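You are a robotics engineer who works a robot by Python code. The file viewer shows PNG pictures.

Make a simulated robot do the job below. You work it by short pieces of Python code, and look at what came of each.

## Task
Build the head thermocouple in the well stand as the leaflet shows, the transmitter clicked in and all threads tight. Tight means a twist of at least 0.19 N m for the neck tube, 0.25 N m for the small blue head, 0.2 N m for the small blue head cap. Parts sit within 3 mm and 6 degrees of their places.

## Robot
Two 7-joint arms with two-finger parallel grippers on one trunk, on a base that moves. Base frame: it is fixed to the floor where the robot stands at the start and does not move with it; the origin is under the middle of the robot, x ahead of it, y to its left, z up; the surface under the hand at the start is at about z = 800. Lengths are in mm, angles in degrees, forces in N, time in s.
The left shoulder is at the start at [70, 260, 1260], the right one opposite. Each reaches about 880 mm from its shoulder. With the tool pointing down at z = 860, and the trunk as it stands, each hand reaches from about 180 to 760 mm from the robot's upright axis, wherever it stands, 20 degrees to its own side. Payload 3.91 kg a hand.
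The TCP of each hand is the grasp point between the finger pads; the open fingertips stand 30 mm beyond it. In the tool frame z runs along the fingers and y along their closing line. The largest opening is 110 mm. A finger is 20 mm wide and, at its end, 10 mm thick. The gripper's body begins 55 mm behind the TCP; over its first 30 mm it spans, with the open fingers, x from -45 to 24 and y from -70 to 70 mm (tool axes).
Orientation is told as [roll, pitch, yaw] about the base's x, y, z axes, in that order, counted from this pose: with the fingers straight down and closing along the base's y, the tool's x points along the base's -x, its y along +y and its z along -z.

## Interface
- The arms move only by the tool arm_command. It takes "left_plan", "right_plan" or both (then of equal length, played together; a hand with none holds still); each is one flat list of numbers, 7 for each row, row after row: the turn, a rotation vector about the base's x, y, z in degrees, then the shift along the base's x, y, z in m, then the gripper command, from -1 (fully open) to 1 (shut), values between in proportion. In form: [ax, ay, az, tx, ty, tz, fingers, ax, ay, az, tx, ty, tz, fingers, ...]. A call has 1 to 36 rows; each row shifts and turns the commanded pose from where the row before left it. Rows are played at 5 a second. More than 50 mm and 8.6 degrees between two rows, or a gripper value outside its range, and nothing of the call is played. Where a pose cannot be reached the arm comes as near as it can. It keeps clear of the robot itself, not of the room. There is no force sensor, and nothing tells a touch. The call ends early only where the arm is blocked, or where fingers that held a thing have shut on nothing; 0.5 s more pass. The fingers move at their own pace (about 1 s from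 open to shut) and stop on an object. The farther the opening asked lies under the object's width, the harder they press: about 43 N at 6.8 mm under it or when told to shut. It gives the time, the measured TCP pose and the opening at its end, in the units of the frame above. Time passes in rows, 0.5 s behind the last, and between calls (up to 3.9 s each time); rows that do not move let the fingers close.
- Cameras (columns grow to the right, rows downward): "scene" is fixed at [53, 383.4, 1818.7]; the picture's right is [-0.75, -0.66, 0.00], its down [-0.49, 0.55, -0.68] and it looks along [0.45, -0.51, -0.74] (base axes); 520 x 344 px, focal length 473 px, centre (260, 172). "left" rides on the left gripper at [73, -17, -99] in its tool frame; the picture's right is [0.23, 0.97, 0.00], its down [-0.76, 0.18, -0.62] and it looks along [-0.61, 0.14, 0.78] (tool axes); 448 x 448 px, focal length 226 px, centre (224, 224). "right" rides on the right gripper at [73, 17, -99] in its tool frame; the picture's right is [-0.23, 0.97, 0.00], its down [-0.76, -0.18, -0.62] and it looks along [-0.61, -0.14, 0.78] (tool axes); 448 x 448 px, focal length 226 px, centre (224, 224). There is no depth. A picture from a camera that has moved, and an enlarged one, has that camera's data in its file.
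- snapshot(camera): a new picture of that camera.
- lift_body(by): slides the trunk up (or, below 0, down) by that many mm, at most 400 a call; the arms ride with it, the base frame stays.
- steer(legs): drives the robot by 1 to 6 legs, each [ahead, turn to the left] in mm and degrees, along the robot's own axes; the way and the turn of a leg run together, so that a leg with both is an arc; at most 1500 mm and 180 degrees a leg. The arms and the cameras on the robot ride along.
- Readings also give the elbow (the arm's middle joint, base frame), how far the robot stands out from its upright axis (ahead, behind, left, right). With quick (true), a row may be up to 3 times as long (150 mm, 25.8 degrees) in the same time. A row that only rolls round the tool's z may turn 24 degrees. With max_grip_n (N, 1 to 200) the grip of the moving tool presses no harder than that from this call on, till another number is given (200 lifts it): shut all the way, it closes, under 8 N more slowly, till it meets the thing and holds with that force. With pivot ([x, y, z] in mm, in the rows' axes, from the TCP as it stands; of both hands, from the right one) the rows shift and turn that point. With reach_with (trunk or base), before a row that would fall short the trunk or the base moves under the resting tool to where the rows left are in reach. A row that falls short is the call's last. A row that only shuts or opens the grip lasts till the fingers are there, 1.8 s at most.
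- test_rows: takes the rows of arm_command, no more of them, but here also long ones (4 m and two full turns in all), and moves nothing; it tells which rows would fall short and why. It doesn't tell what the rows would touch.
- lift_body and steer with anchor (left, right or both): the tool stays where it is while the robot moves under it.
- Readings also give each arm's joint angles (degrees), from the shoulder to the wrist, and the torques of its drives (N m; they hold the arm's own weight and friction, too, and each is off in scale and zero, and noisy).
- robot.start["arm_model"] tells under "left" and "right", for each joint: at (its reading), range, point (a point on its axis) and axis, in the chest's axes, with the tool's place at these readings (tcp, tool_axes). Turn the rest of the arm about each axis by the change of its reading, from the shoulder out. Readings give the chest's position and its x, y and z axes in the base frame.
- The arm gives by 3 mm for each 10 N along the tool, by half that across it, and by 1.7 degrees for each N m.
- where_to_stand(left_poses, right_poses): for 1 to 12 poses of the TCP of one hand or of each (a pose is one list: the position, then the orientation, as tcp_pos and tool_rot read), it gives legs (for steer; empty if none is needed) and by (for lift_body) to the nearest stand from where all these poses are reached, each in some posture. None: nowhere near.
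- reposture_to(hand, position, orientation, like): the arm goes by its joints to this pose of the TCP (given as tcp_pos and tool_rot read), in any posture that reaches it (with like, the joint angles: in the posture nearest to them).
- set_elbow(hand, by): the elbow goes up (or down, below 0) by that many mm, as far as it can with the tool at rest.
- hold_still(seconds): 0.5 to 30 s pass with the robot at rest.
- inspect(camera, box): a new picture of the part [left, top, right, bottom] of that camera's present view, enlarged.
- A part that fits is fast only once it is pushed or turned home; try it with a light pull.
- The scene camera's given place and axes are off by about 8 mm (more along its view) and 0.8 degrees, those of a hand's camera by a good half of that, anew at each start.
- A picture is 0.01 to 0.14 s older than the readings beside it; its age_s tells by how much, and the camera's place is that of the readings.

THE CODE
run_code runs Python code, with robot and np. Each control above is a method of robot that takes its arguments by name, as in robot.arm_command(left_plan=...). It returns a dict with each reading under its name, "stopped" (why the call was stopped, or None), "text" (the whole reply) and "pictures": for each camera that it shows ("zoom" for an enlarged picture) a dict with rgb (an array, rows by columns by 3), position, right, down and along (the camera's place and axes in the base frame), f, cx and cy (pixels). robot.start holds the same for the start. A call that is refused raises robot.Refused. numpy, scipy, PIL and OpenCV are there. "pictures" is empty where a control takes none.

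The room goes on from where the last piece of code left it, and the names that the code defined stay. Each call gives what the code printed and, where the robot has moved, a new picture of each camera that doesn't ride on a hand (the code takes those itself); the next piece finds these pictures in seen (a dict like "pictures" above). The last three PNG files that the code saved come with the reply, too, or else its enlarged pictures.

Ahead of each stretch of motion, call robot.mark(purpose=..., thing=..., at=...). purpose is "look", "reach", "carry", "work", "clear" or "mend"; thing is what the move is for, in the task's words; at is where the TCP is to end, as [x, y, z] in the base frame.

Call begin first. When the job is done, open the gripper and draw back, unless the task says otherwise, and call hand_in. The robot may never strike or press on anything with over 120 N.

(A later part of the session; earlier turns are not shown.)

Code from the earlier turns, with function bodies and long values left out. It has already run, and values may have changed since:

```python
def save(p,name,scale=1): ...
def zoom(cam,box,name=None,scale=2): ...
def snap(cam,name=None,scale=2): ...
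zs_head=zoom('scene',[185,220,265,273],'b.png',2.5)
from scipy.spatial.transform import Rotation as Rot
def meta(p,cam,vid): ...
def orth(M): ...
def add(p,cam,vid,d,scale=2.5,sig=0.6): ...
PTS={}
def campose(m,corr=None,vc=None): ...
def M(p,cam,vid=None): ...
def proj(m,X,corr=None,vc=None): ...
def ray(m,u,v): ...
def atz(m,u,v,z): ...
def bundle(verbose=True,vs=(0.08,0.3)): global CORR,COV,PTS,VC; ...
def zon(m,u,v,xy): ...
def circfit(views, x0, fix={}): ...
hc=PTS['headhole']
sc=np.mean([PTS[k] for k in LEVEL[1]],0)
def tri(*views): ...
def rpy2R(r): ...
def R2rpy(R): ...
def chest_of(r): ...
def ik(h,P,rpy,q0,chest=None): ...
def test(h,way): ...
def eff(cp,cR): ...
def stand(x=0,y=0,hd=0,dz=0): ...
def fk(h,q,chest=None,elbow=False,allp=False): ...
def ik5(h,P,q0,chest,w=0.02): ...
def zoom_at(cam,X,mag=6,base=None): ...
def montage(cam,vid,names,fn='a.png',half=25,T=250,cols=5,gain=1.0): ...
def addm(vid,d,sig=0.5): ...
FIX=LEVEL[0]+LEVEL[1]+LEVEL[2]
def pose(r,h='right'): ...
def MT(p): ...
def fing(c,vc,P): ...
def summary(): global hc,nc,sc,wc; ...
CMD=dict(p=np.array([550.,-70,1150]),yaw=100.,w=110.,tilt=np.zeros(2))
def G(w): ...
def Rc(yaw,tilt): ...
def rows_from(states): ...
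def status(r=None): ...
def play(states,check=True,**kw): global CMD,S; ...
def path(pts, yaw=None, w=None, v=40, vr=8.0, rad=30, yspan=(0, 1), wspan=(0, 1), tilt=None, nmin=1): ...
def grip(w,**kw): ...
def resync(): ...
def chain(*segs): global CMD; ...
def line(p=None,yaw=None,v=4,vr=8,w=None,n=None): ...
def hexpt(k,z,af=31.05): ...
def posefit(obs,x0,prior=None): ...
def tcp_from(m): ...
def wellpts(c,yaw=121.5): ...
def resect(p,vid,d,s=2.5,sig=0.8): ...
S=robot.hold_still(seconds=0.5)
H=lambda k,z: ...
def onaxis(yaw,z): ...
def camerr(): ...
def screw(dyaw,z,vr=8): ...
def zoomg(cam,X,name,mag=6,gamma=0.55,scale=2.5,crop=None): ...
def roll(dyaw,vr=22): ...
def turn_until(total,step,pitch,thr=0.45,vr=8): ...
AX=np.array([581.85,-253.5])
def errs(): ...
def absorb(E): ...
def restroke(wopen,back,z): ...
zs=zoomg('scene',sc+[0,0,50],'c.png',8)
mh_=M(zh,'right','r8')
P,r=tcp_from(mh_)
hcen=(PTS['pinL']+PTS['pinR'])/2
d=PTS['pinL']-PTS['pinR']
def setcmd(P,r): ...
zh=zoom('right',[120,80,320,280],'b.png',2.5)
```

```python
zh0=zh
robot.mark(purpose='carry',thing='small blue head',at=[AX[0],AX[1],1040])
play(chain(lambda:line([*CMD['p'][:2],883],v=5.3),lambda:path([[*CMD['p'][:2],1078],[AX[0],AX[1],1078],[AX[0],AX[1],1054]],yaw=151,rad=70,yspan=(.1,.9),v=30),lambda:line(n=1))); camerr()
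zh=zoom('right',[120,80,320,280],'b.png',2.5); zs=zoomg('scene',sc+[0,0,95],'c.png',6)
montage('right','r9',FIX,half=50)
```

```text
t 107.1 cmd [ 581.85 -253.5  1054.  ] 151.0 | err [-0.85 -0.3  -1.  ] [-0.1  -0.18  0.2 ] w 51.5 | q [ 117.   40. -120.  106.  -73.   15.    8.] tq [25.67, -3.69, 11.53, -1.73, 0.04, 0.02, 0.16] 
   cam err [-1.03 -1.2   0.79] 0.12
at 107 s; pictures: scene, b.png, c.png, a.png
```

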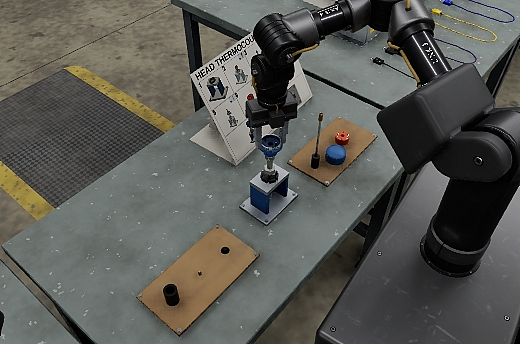

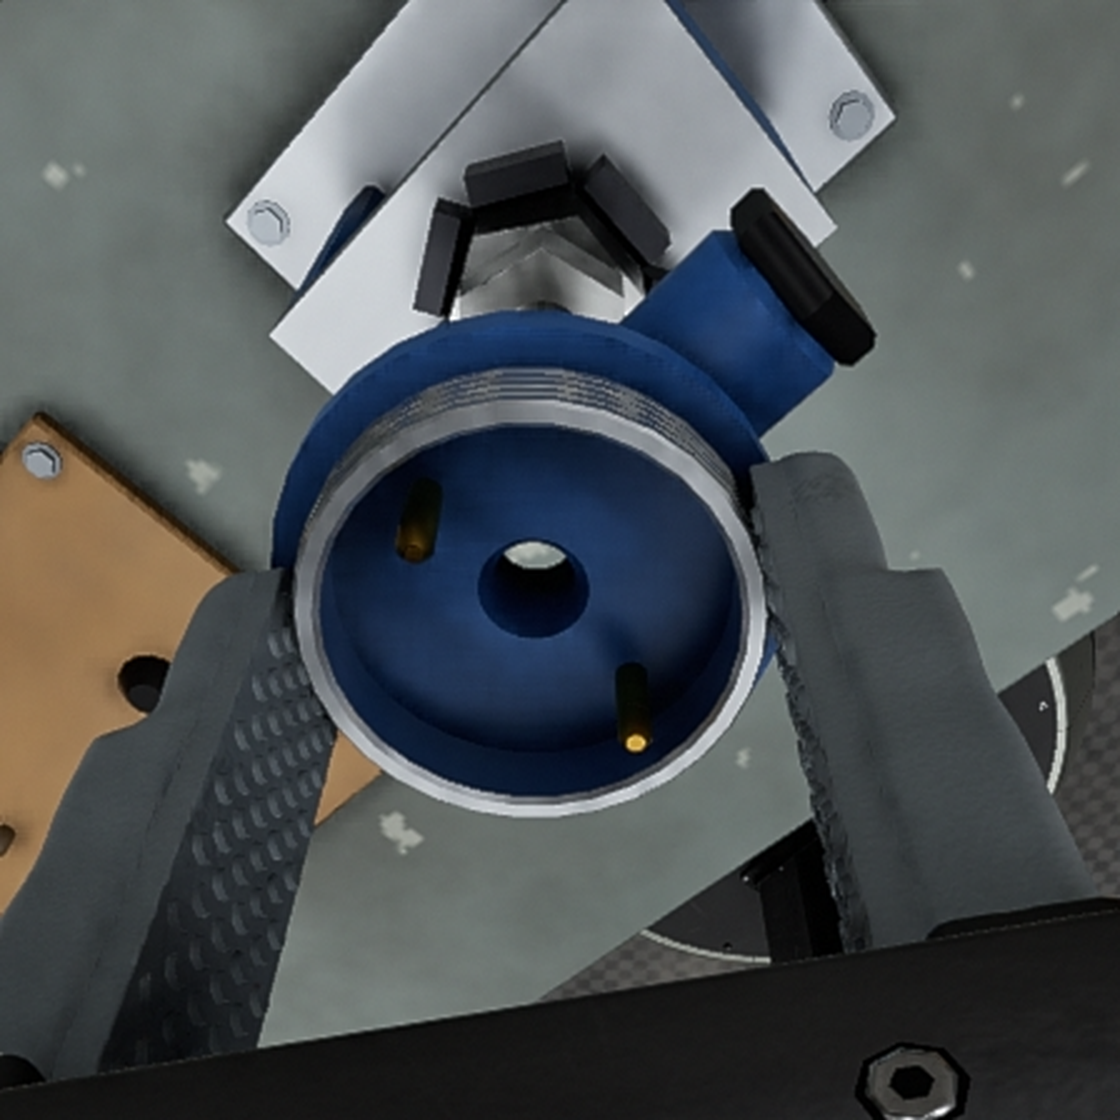

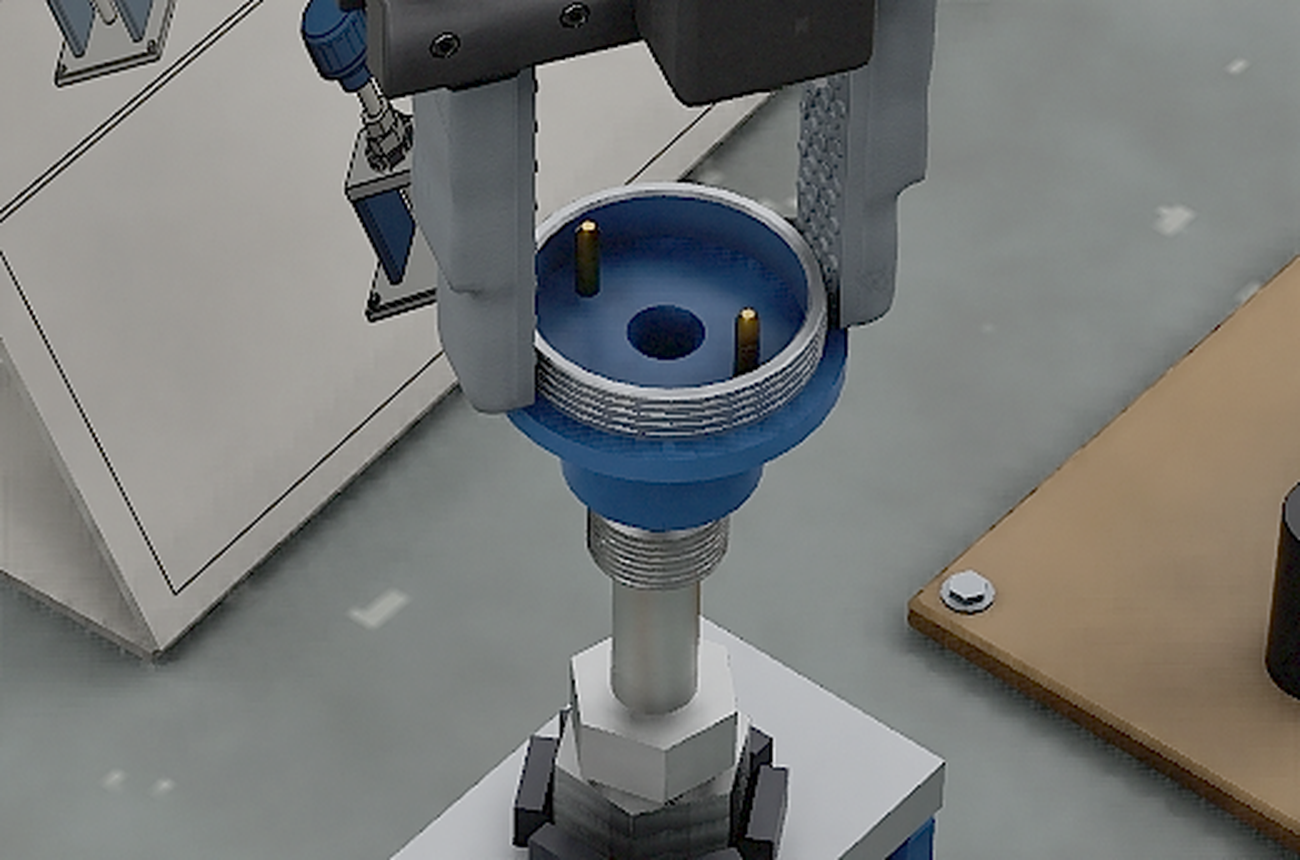

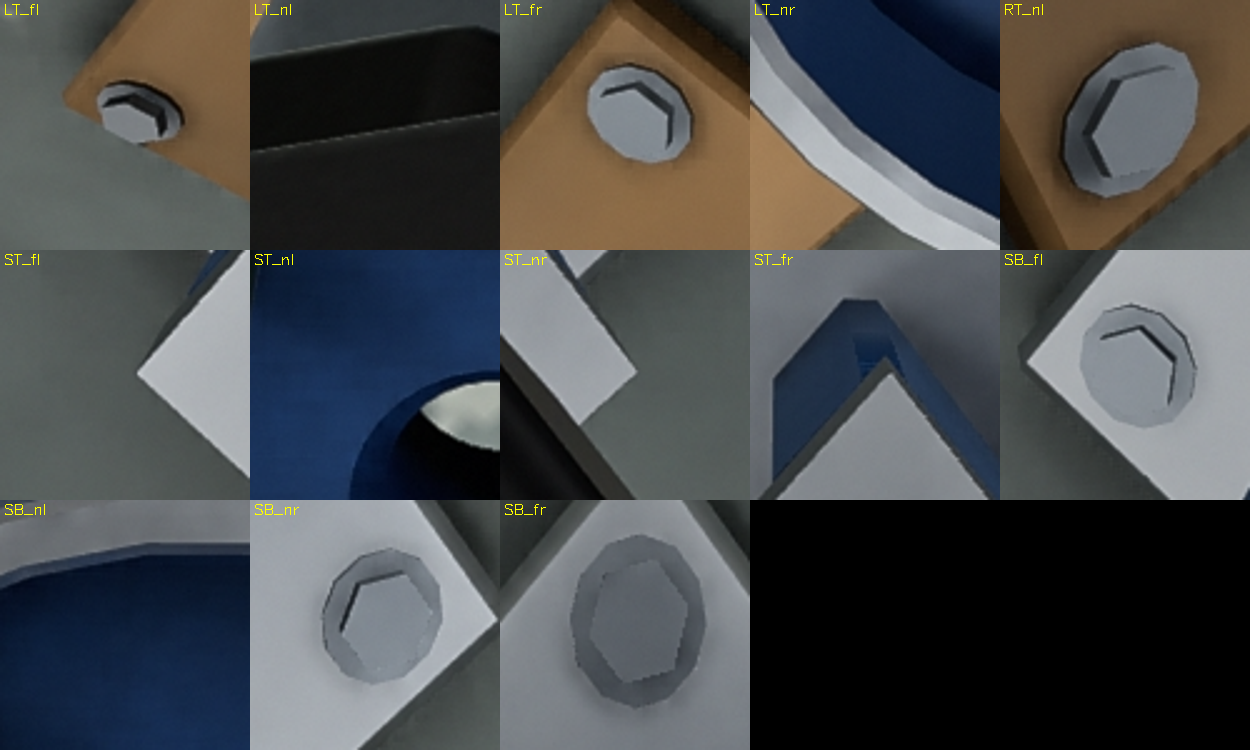

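```python
addm('r9',dict(LT_fl=(131,122),LT_fr=(635,121),RT_nl=(1143,124),ST_fl=(137,374),ST_nr=(637,372),ST_fr=(890,372),SB_fl=(1134,372),SB_nr=(388,622),SB_fr=(639,621)),sig=0.7)
bundle(False,(0.12,0.6)); summary()
mh_=M(zh,'right','r9'); ms_=M(zs,'scene'); P,r=tcp_from(mh_); print(P,r)
PL,PR,O=np.array([16.5,0,13.7]),np.array([-16.5,0,13.7]),np.zeros(3)
ob=[(mh_,PL,414,551,2.5),(mh_,PR,636,742,2.5),(mh_,O,533,589,2.5),(ms_,PL,588,226,2.5),(ms_,PR,749,314,2.5),(ms_,O,666,332,2.5)]
xh,e=posefit(ob,[582,-254,1023,0,0,2],np.array([99,99,99,.5,.5,99])); print('head',xh,e,'in tool',rpy2R(r).T@(xh[:3]-P))
ob=[(mh_,H(3,0),541,247,2.5),(mh_,H(2,0),622,298,2.5),(mh_,H(4,0),460,296,2.5),(ms_,H(0,0),665,750,2.5),(ms_,H(5,0),578,726,2.5),(ms_,H(1,0),737,712,2.5),(ms_,H(4,0),571,659,2.5),(ms_,H(0,-13.4),664,801,2.5)]
xn,e=posefit(ob,[582,-254,940,0,0,137],np.array([99,99,99,.1,.1,99])); print('neck',xn,e)
print(proj(ms_,np.array([[*AX,980],[*xh[:2],995]]))*2.5)
```

```text
scene [  0.41  -0.01  -0.17   1.46   7.57 -12.75] +- [0.07 0.08 0.07 1.65 1.53 1.61]
left [ 0.2  -0.2  -0.13 -2.25  2.06  1.54] +- [0.15 0.15 0.15 1.39 1.32 1.45]
right [0.02 0.29 0.04 4.6  2.29 3.15] +- [0.06 0.07 0.07 0.24 0.25 0.54]
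l0 [-0.03  0.02 -0.    0.09 -0.07  0.03]
r0 [ 0.06 -0.06  0.05 -0.23 -0.03  0.63]
r1 [ 0.05  0.05 -0.05  0.11  0.79  0.01]
r2 [ 0.04  0.02 -0.02 -0.02 -0.71 -0.28]
r3 [ 0.05 -0.08  0.02  0.05  0.48  0.79]
r4 [-0.07  0.   -0.04 -0.09 -0.34 -0.55]
r6 [-0.05 -0.06 -0.05 -0.23 -0.67  0.06]
r7 [-0.03 -0.04  0.01  0.11 -0.28  0.17]
r8 [ 0.03  0.    0.1   0.1   0.42 -0.53]
r9 [ 0.07 -0.04  0.02  0.17  0.35 -0.21]
rms 0.3945855841071323 [(np.float64(1.8), 'l0', 'n5'), (np.float64(1.1), 'r0', 'SB_fr'), (np.float64(0.9), 's', 'pinR'), (np.float64(0.9), 'r6', 'n5'), (np.float64(0.9), 's', 'n0')]
neck [553.92  35.72 833.51] well [551.48 125.73 914.8 ] head [556.36 -54.4  836.75] stand [ 581.76 -253.77  903.73] bolt [616.24 168.45 810.38]
w 13.615906512923727 31.041789170804016
n 31.45942451220027 26.986303162767886
stand yaw 1.5541638448393513 91.93741020987932
[ 581.04 -254.25 1054.61] [  0.03   0.2  151.14]
head [ 581.33 -254.44 1023.8     0.08   -0.04    2.54] 0.8879611668778864 in tool [ 0.24  0.   30.8 ]
neck [ 581.96 -253.78  939.73   -0.01    0.    137.72] 1.197593394513575
[[656.99 521.52]
 [664.56 456.56]]
at 107 s; pictures: none, as the robot has not moved
```

```python
setcmd(P,r); AX=np.array([581.95,-253.72]); OFF=np.array([0.24,0])
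y=151.0
play(chain(lambda:[dict(CMD,p=onaxis(y,1051),yaw=y,tilt=np.zeros(2))],lambda:line(onaxis(y,1042),v=2.3))); camerr()
E=np.mean(errs(),0)
if E[2]<1.2:
    play(line(onaxis(y,1037.5),v=2.3)); camerr()
zh=zoom('right',[120,80,320,280],'b.png',2.5); zs=zoomg('scene',sc+[0,0,95],'c.png',6)
```

```text
cmd shift [-0.81 -0.75  0.61] [-0.12 -0.16] 0.14
t 108.5 cmd [ 581.74 -253.6  1042.  ] 151.0 | err [ 0.46  0.3  -0.7 ] [-0.14 -0.04  0.2 ] w 51.5 | q [ 115.   40. -120.  105.  -72.   13.    8.] tq [24.95, -3.04, 11.37, -1.68, 0.19, -0.12, 0.16] 
   cam err [ 0.63  1.79 -1.07] 0.09
t 109.2 cmd [ 581.74 -253.6  1037.5 ] 151.0 | err [-0.34  0.9   0.7 ] [-0.27 -0.08  0.1 ] w 51.5 | q [ 115.   40. -120.  105.  -72.   13.    8.] tq [23.75, -2.94, 10.66, -1.56, 0.35, -0.37, 0.21] 
   cam err [ 0.31 -0.14  1.56] 0.12
at 109 s; pictures: scene, b.png, c.png
```

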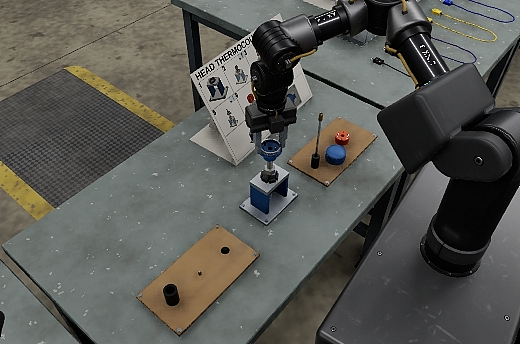

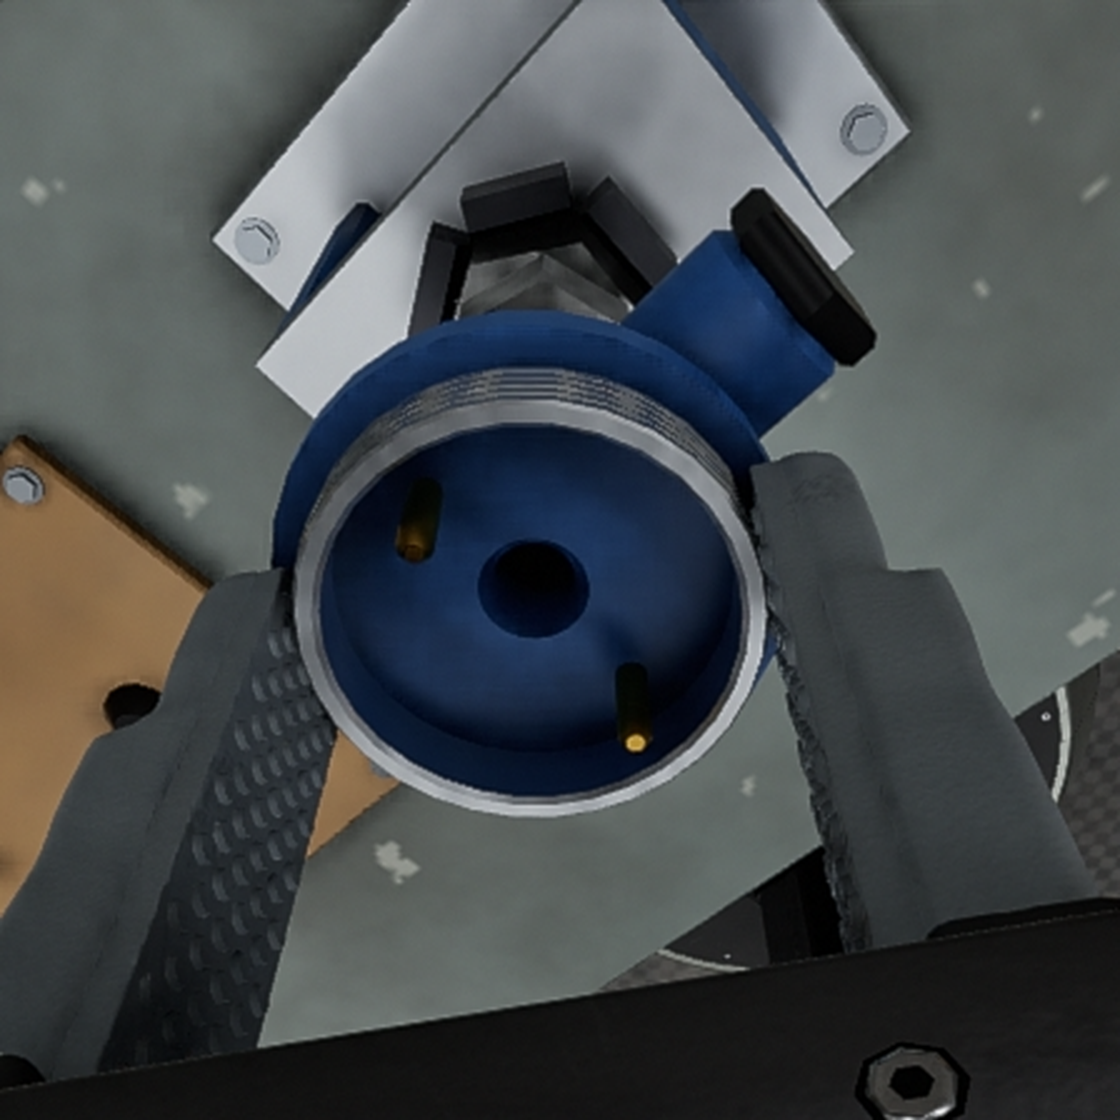

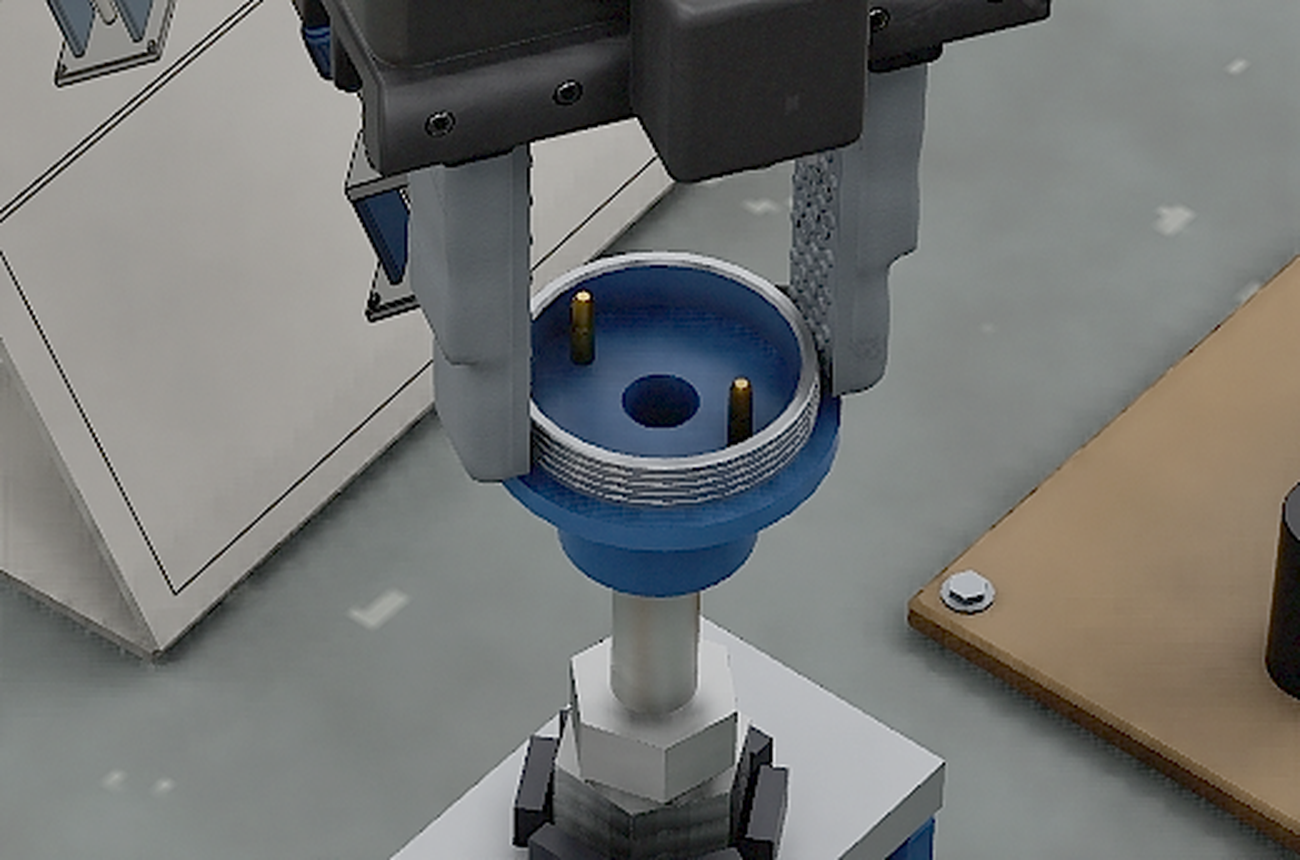

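```python
ms_=M(zs,'scene'); print('floor z',zon(ms_,661/2.5,401/2.5,AX))
robot.mark(purpose='work',thing='small blue head',at=[AX[0],AX[1],1035])
play(chain(lambda:line(onaxis(151,1036.5),n=1),lambda:screw(-159,1035.8,8.4))); camerr()
zh=zoom('right',[120,80,320,280],'b.png',2.5); zs=zoomg('scene',sc+[0,0,95],'c.png',6)
```

```text
floor z (np.float64(1008.0272074696843), np.float64(0.11009343183778453))
t 113.6 cmd [ 582.19 -253.75 1035.8 ] -8.0 | err [-1.39  0.45  1.8 ] [ 0.27 -0.24 -0.1 ] w 51.5 | q [ 111.   42. -114.  105.  -76.   11.  166.] tq [23.4, -3.09, 10.97, -1.41, -0.03, 0.06, 0.25] 
   cam err [-1.51 -0.46  2.67] -0.14
at 114 s; pictures: scene, b.png, c.png
```

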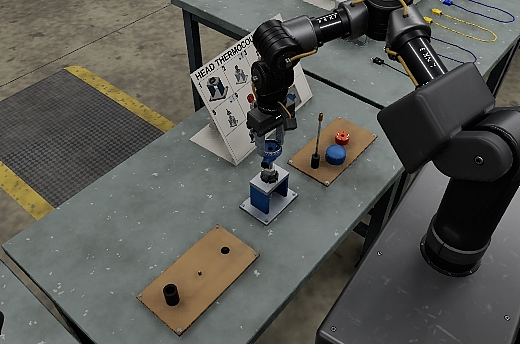

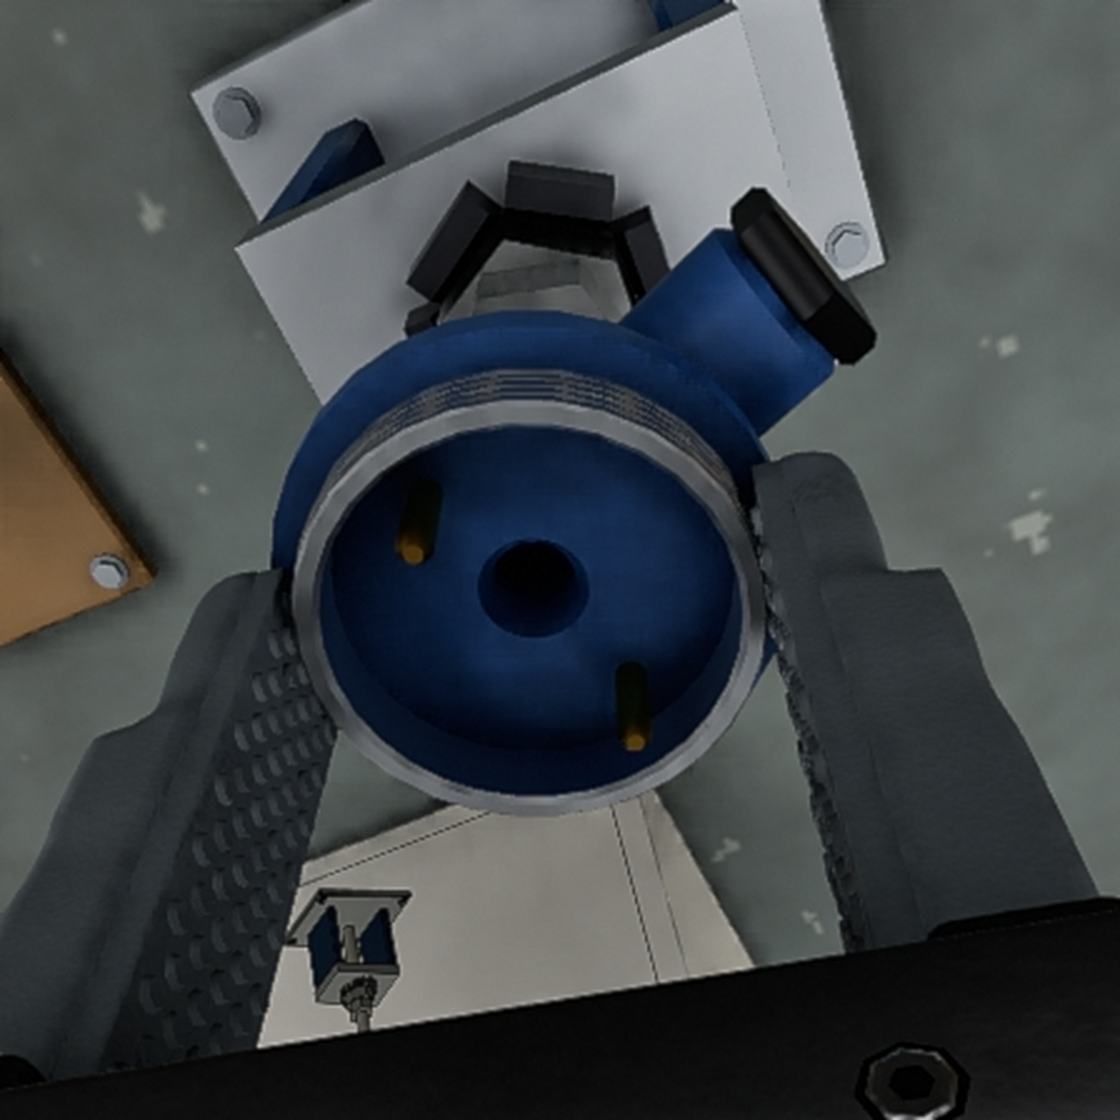

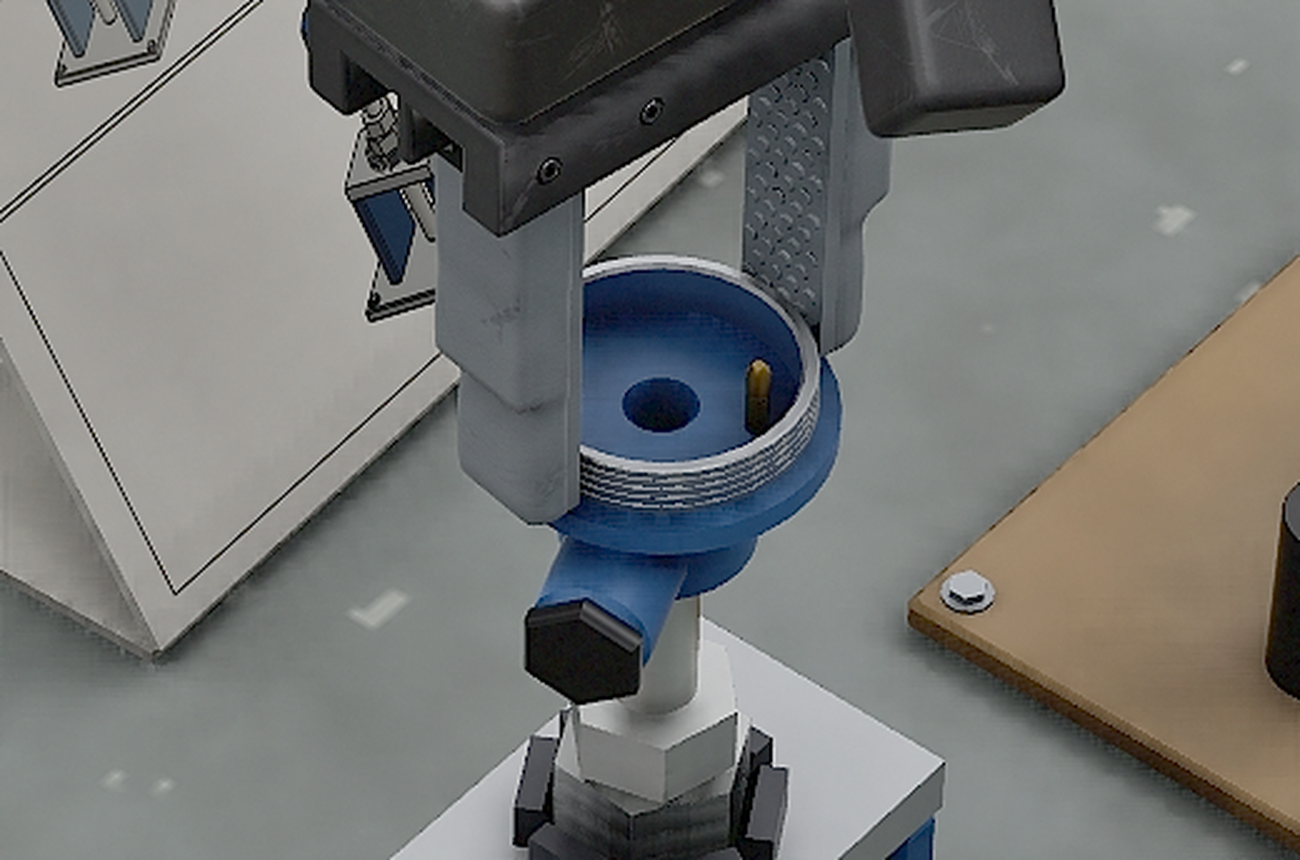

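```python
OFF=np.array([0.,0])
restroke(66,330,1038.4)
zh=zoom('right',[120,80,320,280],'a.png',2)
try: turn_until(330,165,2.0,vr=14)
except robot.Refused as ex:
    print(ex); turn_until(330,165,2.0,vr=8.4)
zh=zoom('right',[120,80,320,280],'b.png',2); zs=zoomg('scene',sc+[0,0,95],'c.png',6)
```

```text
t 114.4 cmd [ 582.19 -253.75 1035.8 ] -8.0 | err [-0.59  0.85 -0.1 ] [-0.1   0.01 -0.1 ] w 66.0 | q [ 111.   42. -114.  104.  -76.   11.  166.] tq [25.65, -3.41, 10.77, -1.37, -0.02, -0.02, 0.12] 
t 118.3 cmd [ 582.19 -253.75 1035.8 ] 322.0 | err [0.21 1.05 0.7 ] [0.2 0.1 0.1] w 66.0 | q [ 120.   38. -131.  106.  -62.   16. -161.] tq [25.21, -3.92, 9.91, -1.57, -0.08, 0.13, 0.11] 
   absorb [-0.06  1.04  0.5   0.12  0.04 -0.02]
t 119.6 cmd [ 581.95 -253.72 1038.4 ] 322.0 | err [0.55 0.02 0.2 ] [ 0.03 -0.28  0.2 ] w 51.1 | q [ 120.   38. -131.  106.  -63.   16. -161.] tq [24.54, -3.12, 9.53, -2.1, -0.04, -0.19, 0.11] 
t 122.4 cmd [ 581.95 -253.72 1037.48] 157.0 | err [-0.45  0.22 -0.68] [-0.01  0.22 -0.2 ] w 50.9 | q [ 114.   41. -120.  105.  -72.   13.    2.] tq [22.0, -2.79, 9.81, -1.71, -0.11, -0.15, 0.19] 
   cam err [0.07 1.3  1.01] -0.3
t 125.1 cmd [ 581.95 -253.72 1036.57] -8.0 | err [0.15 0.92 1.03] [ 0.06 -0.31 -0.3 ] w 50.9 | q [ 112.   41. -117.  105.  -74.   12.  167.] tq [21.8, -2.58, 8.9, -1.4, -0.41, 0.05, 0.22] 
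   cam err [0.18 0.84 0.78] -0.34
at 125 s; pictures: scene, a.png, b.png, c.png
```

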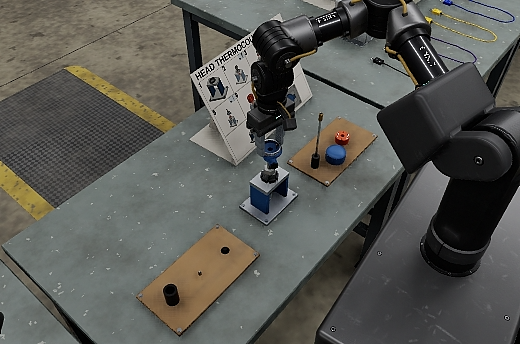

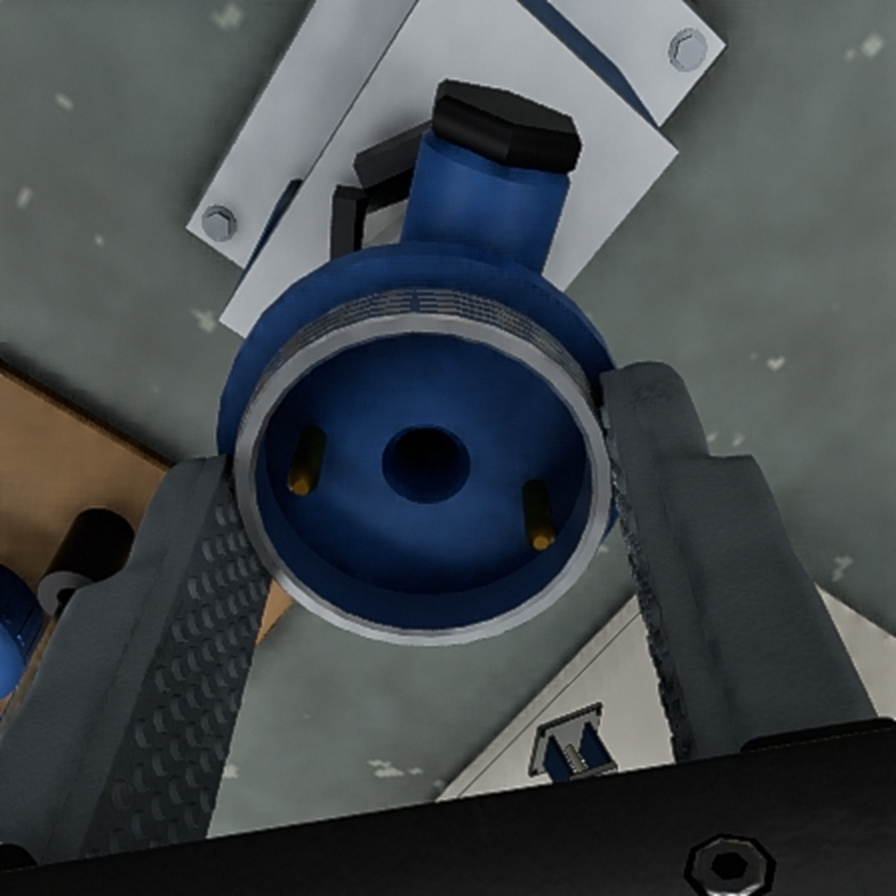

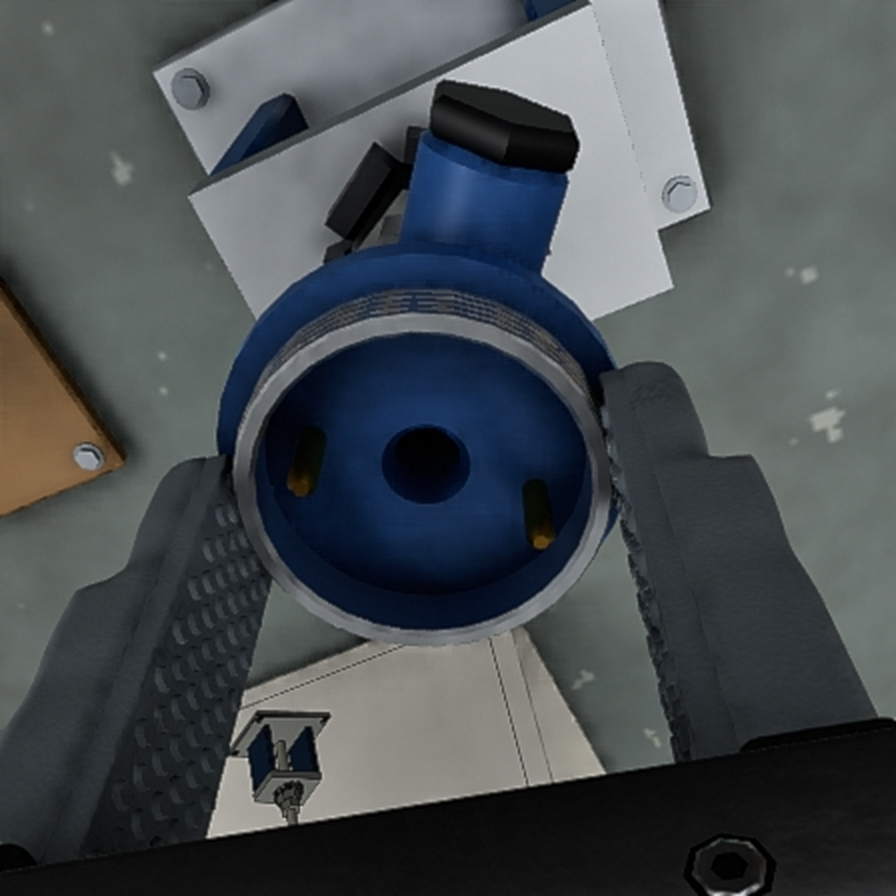

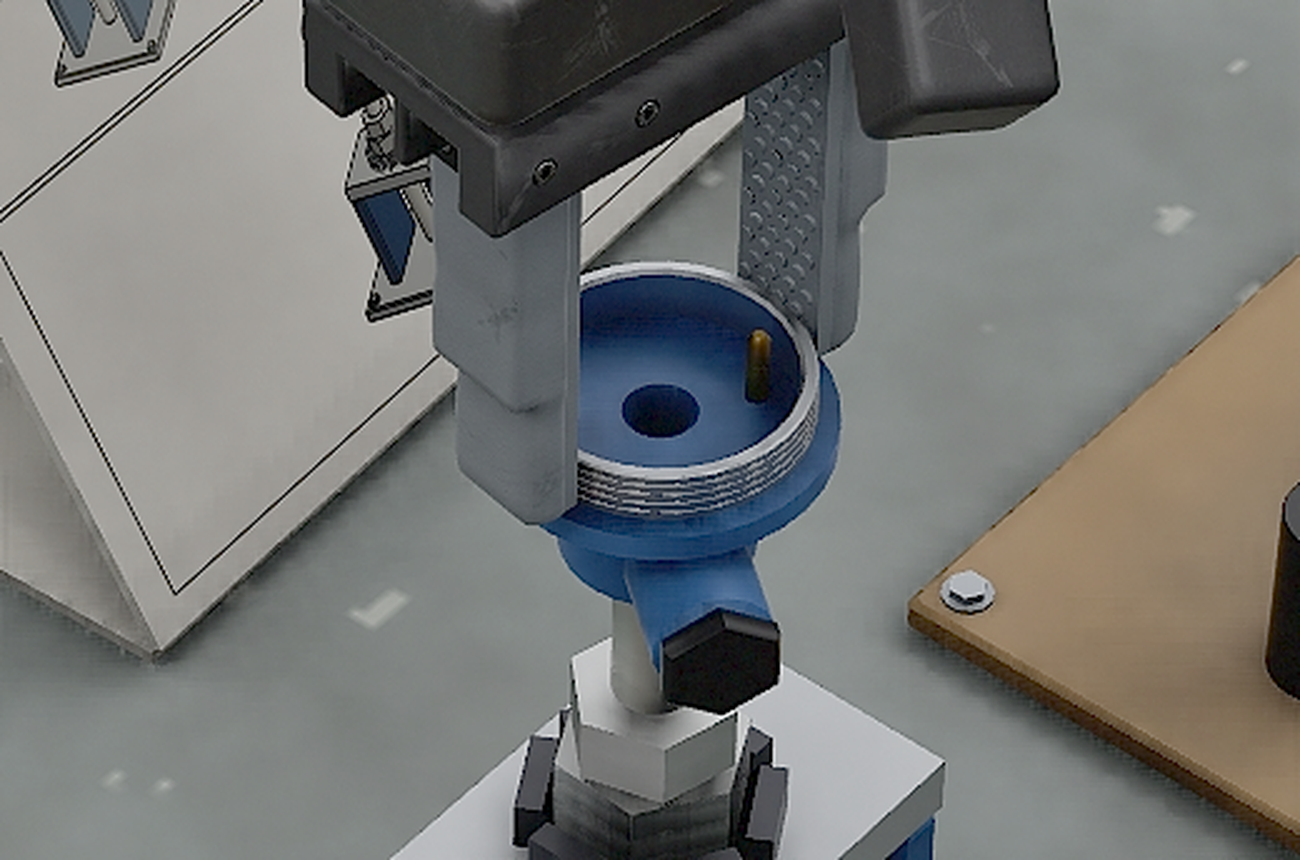

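```python
restroke(66,330,1037.0)
turn_until(250,125,1.8,vr=14)
if S['right_joint torques'][6]<0.45: turn_until(80,80,1.8,vr=14)
zh=zoom('right',[120,80,320,280],'b.png',2); zs=zoomg('scene',sc+[0,0,95],'c.png',6)
```

```text
t 126.0 cmd [ 581.95 -253.72 1036.57] -8.0 | err [ 0.05  0.12 -1.17] [ 0.04 -0.41 -0.3 ] w 66.1 | q [ 112.   42. -117.  105.  -74.   12.  167.] tq [24.5, -3.14, 11.06, -1.48, 0.06, -0.02, 0.12] 
t 129.6 cmd [ 581.95 -253.72 1036.57] 322.0 | err [ 0.55 -0.58  0.43] [-0.08  0.06 -0.  ] w 66.1 | q [ 119.   38. -130.  106.  -64.   15. -161.] tq [24.97, -3.96, 9.53, -1.64, -0.07, 0.2, 0.08] 
   absorb [ 0.19 -0.09 -0.64  0.04 -0.16 -0.16]
t 130.7 cmd [ 581.95 -253.72 1037.  ] 322.0 | err [-0.65 -0.08  1.7 ] [0.14 0.02 0.2 ] w 50.6 | q [ 119.   38. -130.  106.  -64.   15. -161.] tq [23.47, -4.08, 9.85, -1.85, 0.12, 0.3, 0.09] 
t 132.9 cmd [ 581.95 -253.72 1036.38] 197.0 | err [-0.45  0.02  1.83] [ 0.13  0.25 -0.1 ] w 50.4 | q [ 113.   41. -118.  104.  -73.   13.  -39.] tq [24.18, -3.01, 9.96, -1.88, -0.38, -0.4, 0.27] 
   cam err [-1.06  0.11  0.72] -0.12
t 135.2 cmd [ 581.95 -253.72 1035.75] 72.0 | err [-0.55 -1.08 -0.05] [ 0.1  -0.03 -0.  ] w 50.4 | q [ 112.   42. -116.  105.  -74.   12.   86.] tq [23.5, -3.37, 10.34, -2.05, -0.36, -0.07, 0.24] 
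   cam err [-1.   -0.72  0.49] -0.08
t 137.0 cmd [ 581.95 -253.72 1035.35] -8.0 | err [-0.35 -0.58 -0.15] [-0.1   0.01 -0.2 ] w 50.4 | q [ 112.   41. -116.  105.  -74.   12.  166.] tq [22.21, -2.56, 9.14, -1.06, -0.23, 0.27, 0.23] 
   cam err [ 0.33  0.34 -0.  ] -0.31
at 137 s; pictures: scene, b.png, c.png
```

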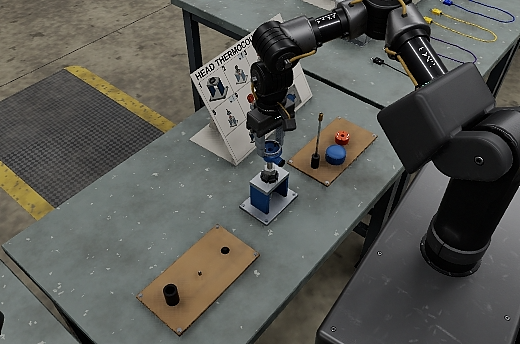

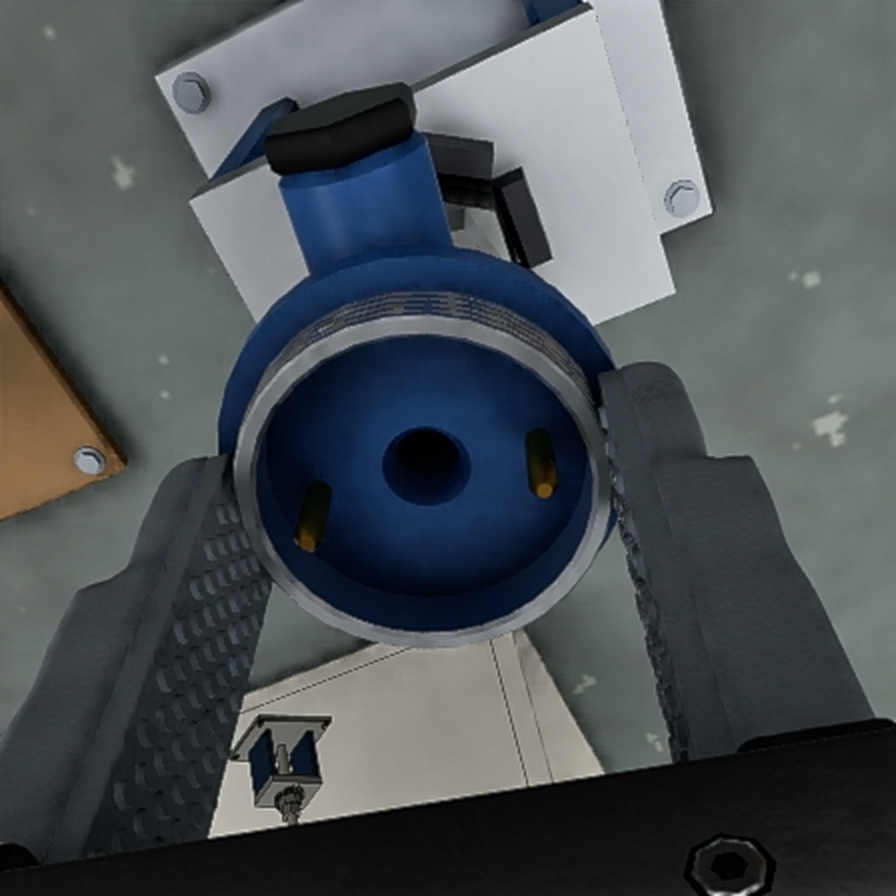

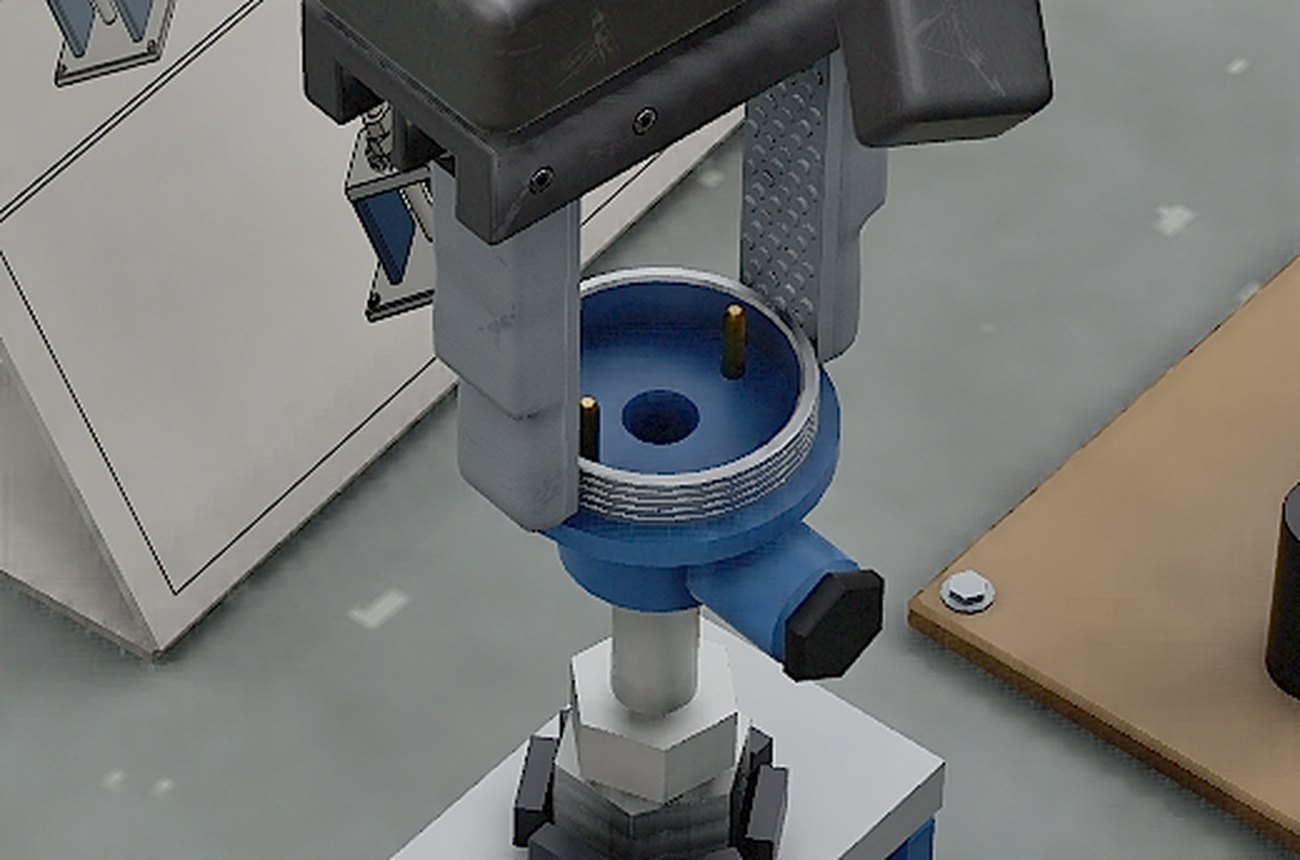

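```python
restroke(66,330,1035.6)
zh=zoom('right',[120,80,320,280],'a.png',2)
turn_until(200,100,1.8,vr=14)
if S['right_joint torques'][6]<0.45: turn_until(56,56,1.8,vr=9)
if S['right_joint torques'][6]<0.45: turn_until(16,8,1.8,vr=4)
zh=zoom('right',[120,80,320,280],'b.png',2); zs=zoomg('scene',sc+[0,0,95],'c.png',6)
```

```text
t 137.9 cmd [ 581.95 -253.72 1035.35] -8.0 | err [-0.65 -0.08 -1.75] [ 0.07 -0.21 -0.3 ] w 65.6 | q [ 112.   42. -116.  105.  -74.   11.  167.] tq [24.96, -3.79, 11.08, -1.35, 0.01, 0.1, 0.08] 
t 141.5 cmd [ 581.95 -253.72 1035.35] 322.0 | err [-0.35 -0.18 -1.45] [0.14 0.02 0.1 ] w 65.6 | q [ 118.   39. -128.  106.  -65.   15. -162.] tq [24.44, -4.33, 9.59, -2.02, 0.09, 0.25, 0.12] 
   absorb [-0.46  0.06 -1.71  0.15 -0.11 -0.09]
t 143.2 cmd [ 581.95 -253.72 1035.6 ] 322.0 | err [ 0.95 -0.78  1.1 ] [-0.18  0.26  0.2 ] w 50.9 | q [ 119.   38. -128.  105.  -65.   15. -162.] tq [24.48, -3.82, 9.37, -2.38, -0.43, -0.04, 0.13] 
t 145.3 cmd [ 581.95 -253.72 1035.1 ] 222.0 | err [-0.65  1.12  0.4 ] [ 0.3   0.27 -0.3 ] w 50.9 | q [ 114.   41. -120.  105.  -71.   13.  -63.] tq [23.79, -3.27, 9.24, -1.32, -0.19, -0.9, 0.28] 
   cam err [-0.09  0.85  1.36] -0.38
t 147.2 cmd [ 581.95 -253.72 1034.6 ] 122.0 | err [-0.05  0.32  1.9 ] [ 0.45  0.04 -0.  ] w 50.9 | q [ 112.   42. -116.  104.  -74.   12.   36.] tq [22.68, -2.12, 9.97, -1.83, -0.14, -0.66, 0.2] 
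   cam err [ 2.14 -1.36  1.07] -0.13
t 149.2 cmd [ 581.95 -253.72 1034.32] 66.0 | err [-0.25  0.72  1.78] [ 0.14 -0.17  0.4 ] w 51.0 | q [ 113.   41. -118.  105.  -73.   12.   92.] tq [22.71, -2.97, 8.91, -1.19, -0.54, -0.81, 0.77] 
   cam err [-0.31  0.01  1.79] 0.38
torque up
at 149 s; pictures: scene, a.png, b.png, c.png
```

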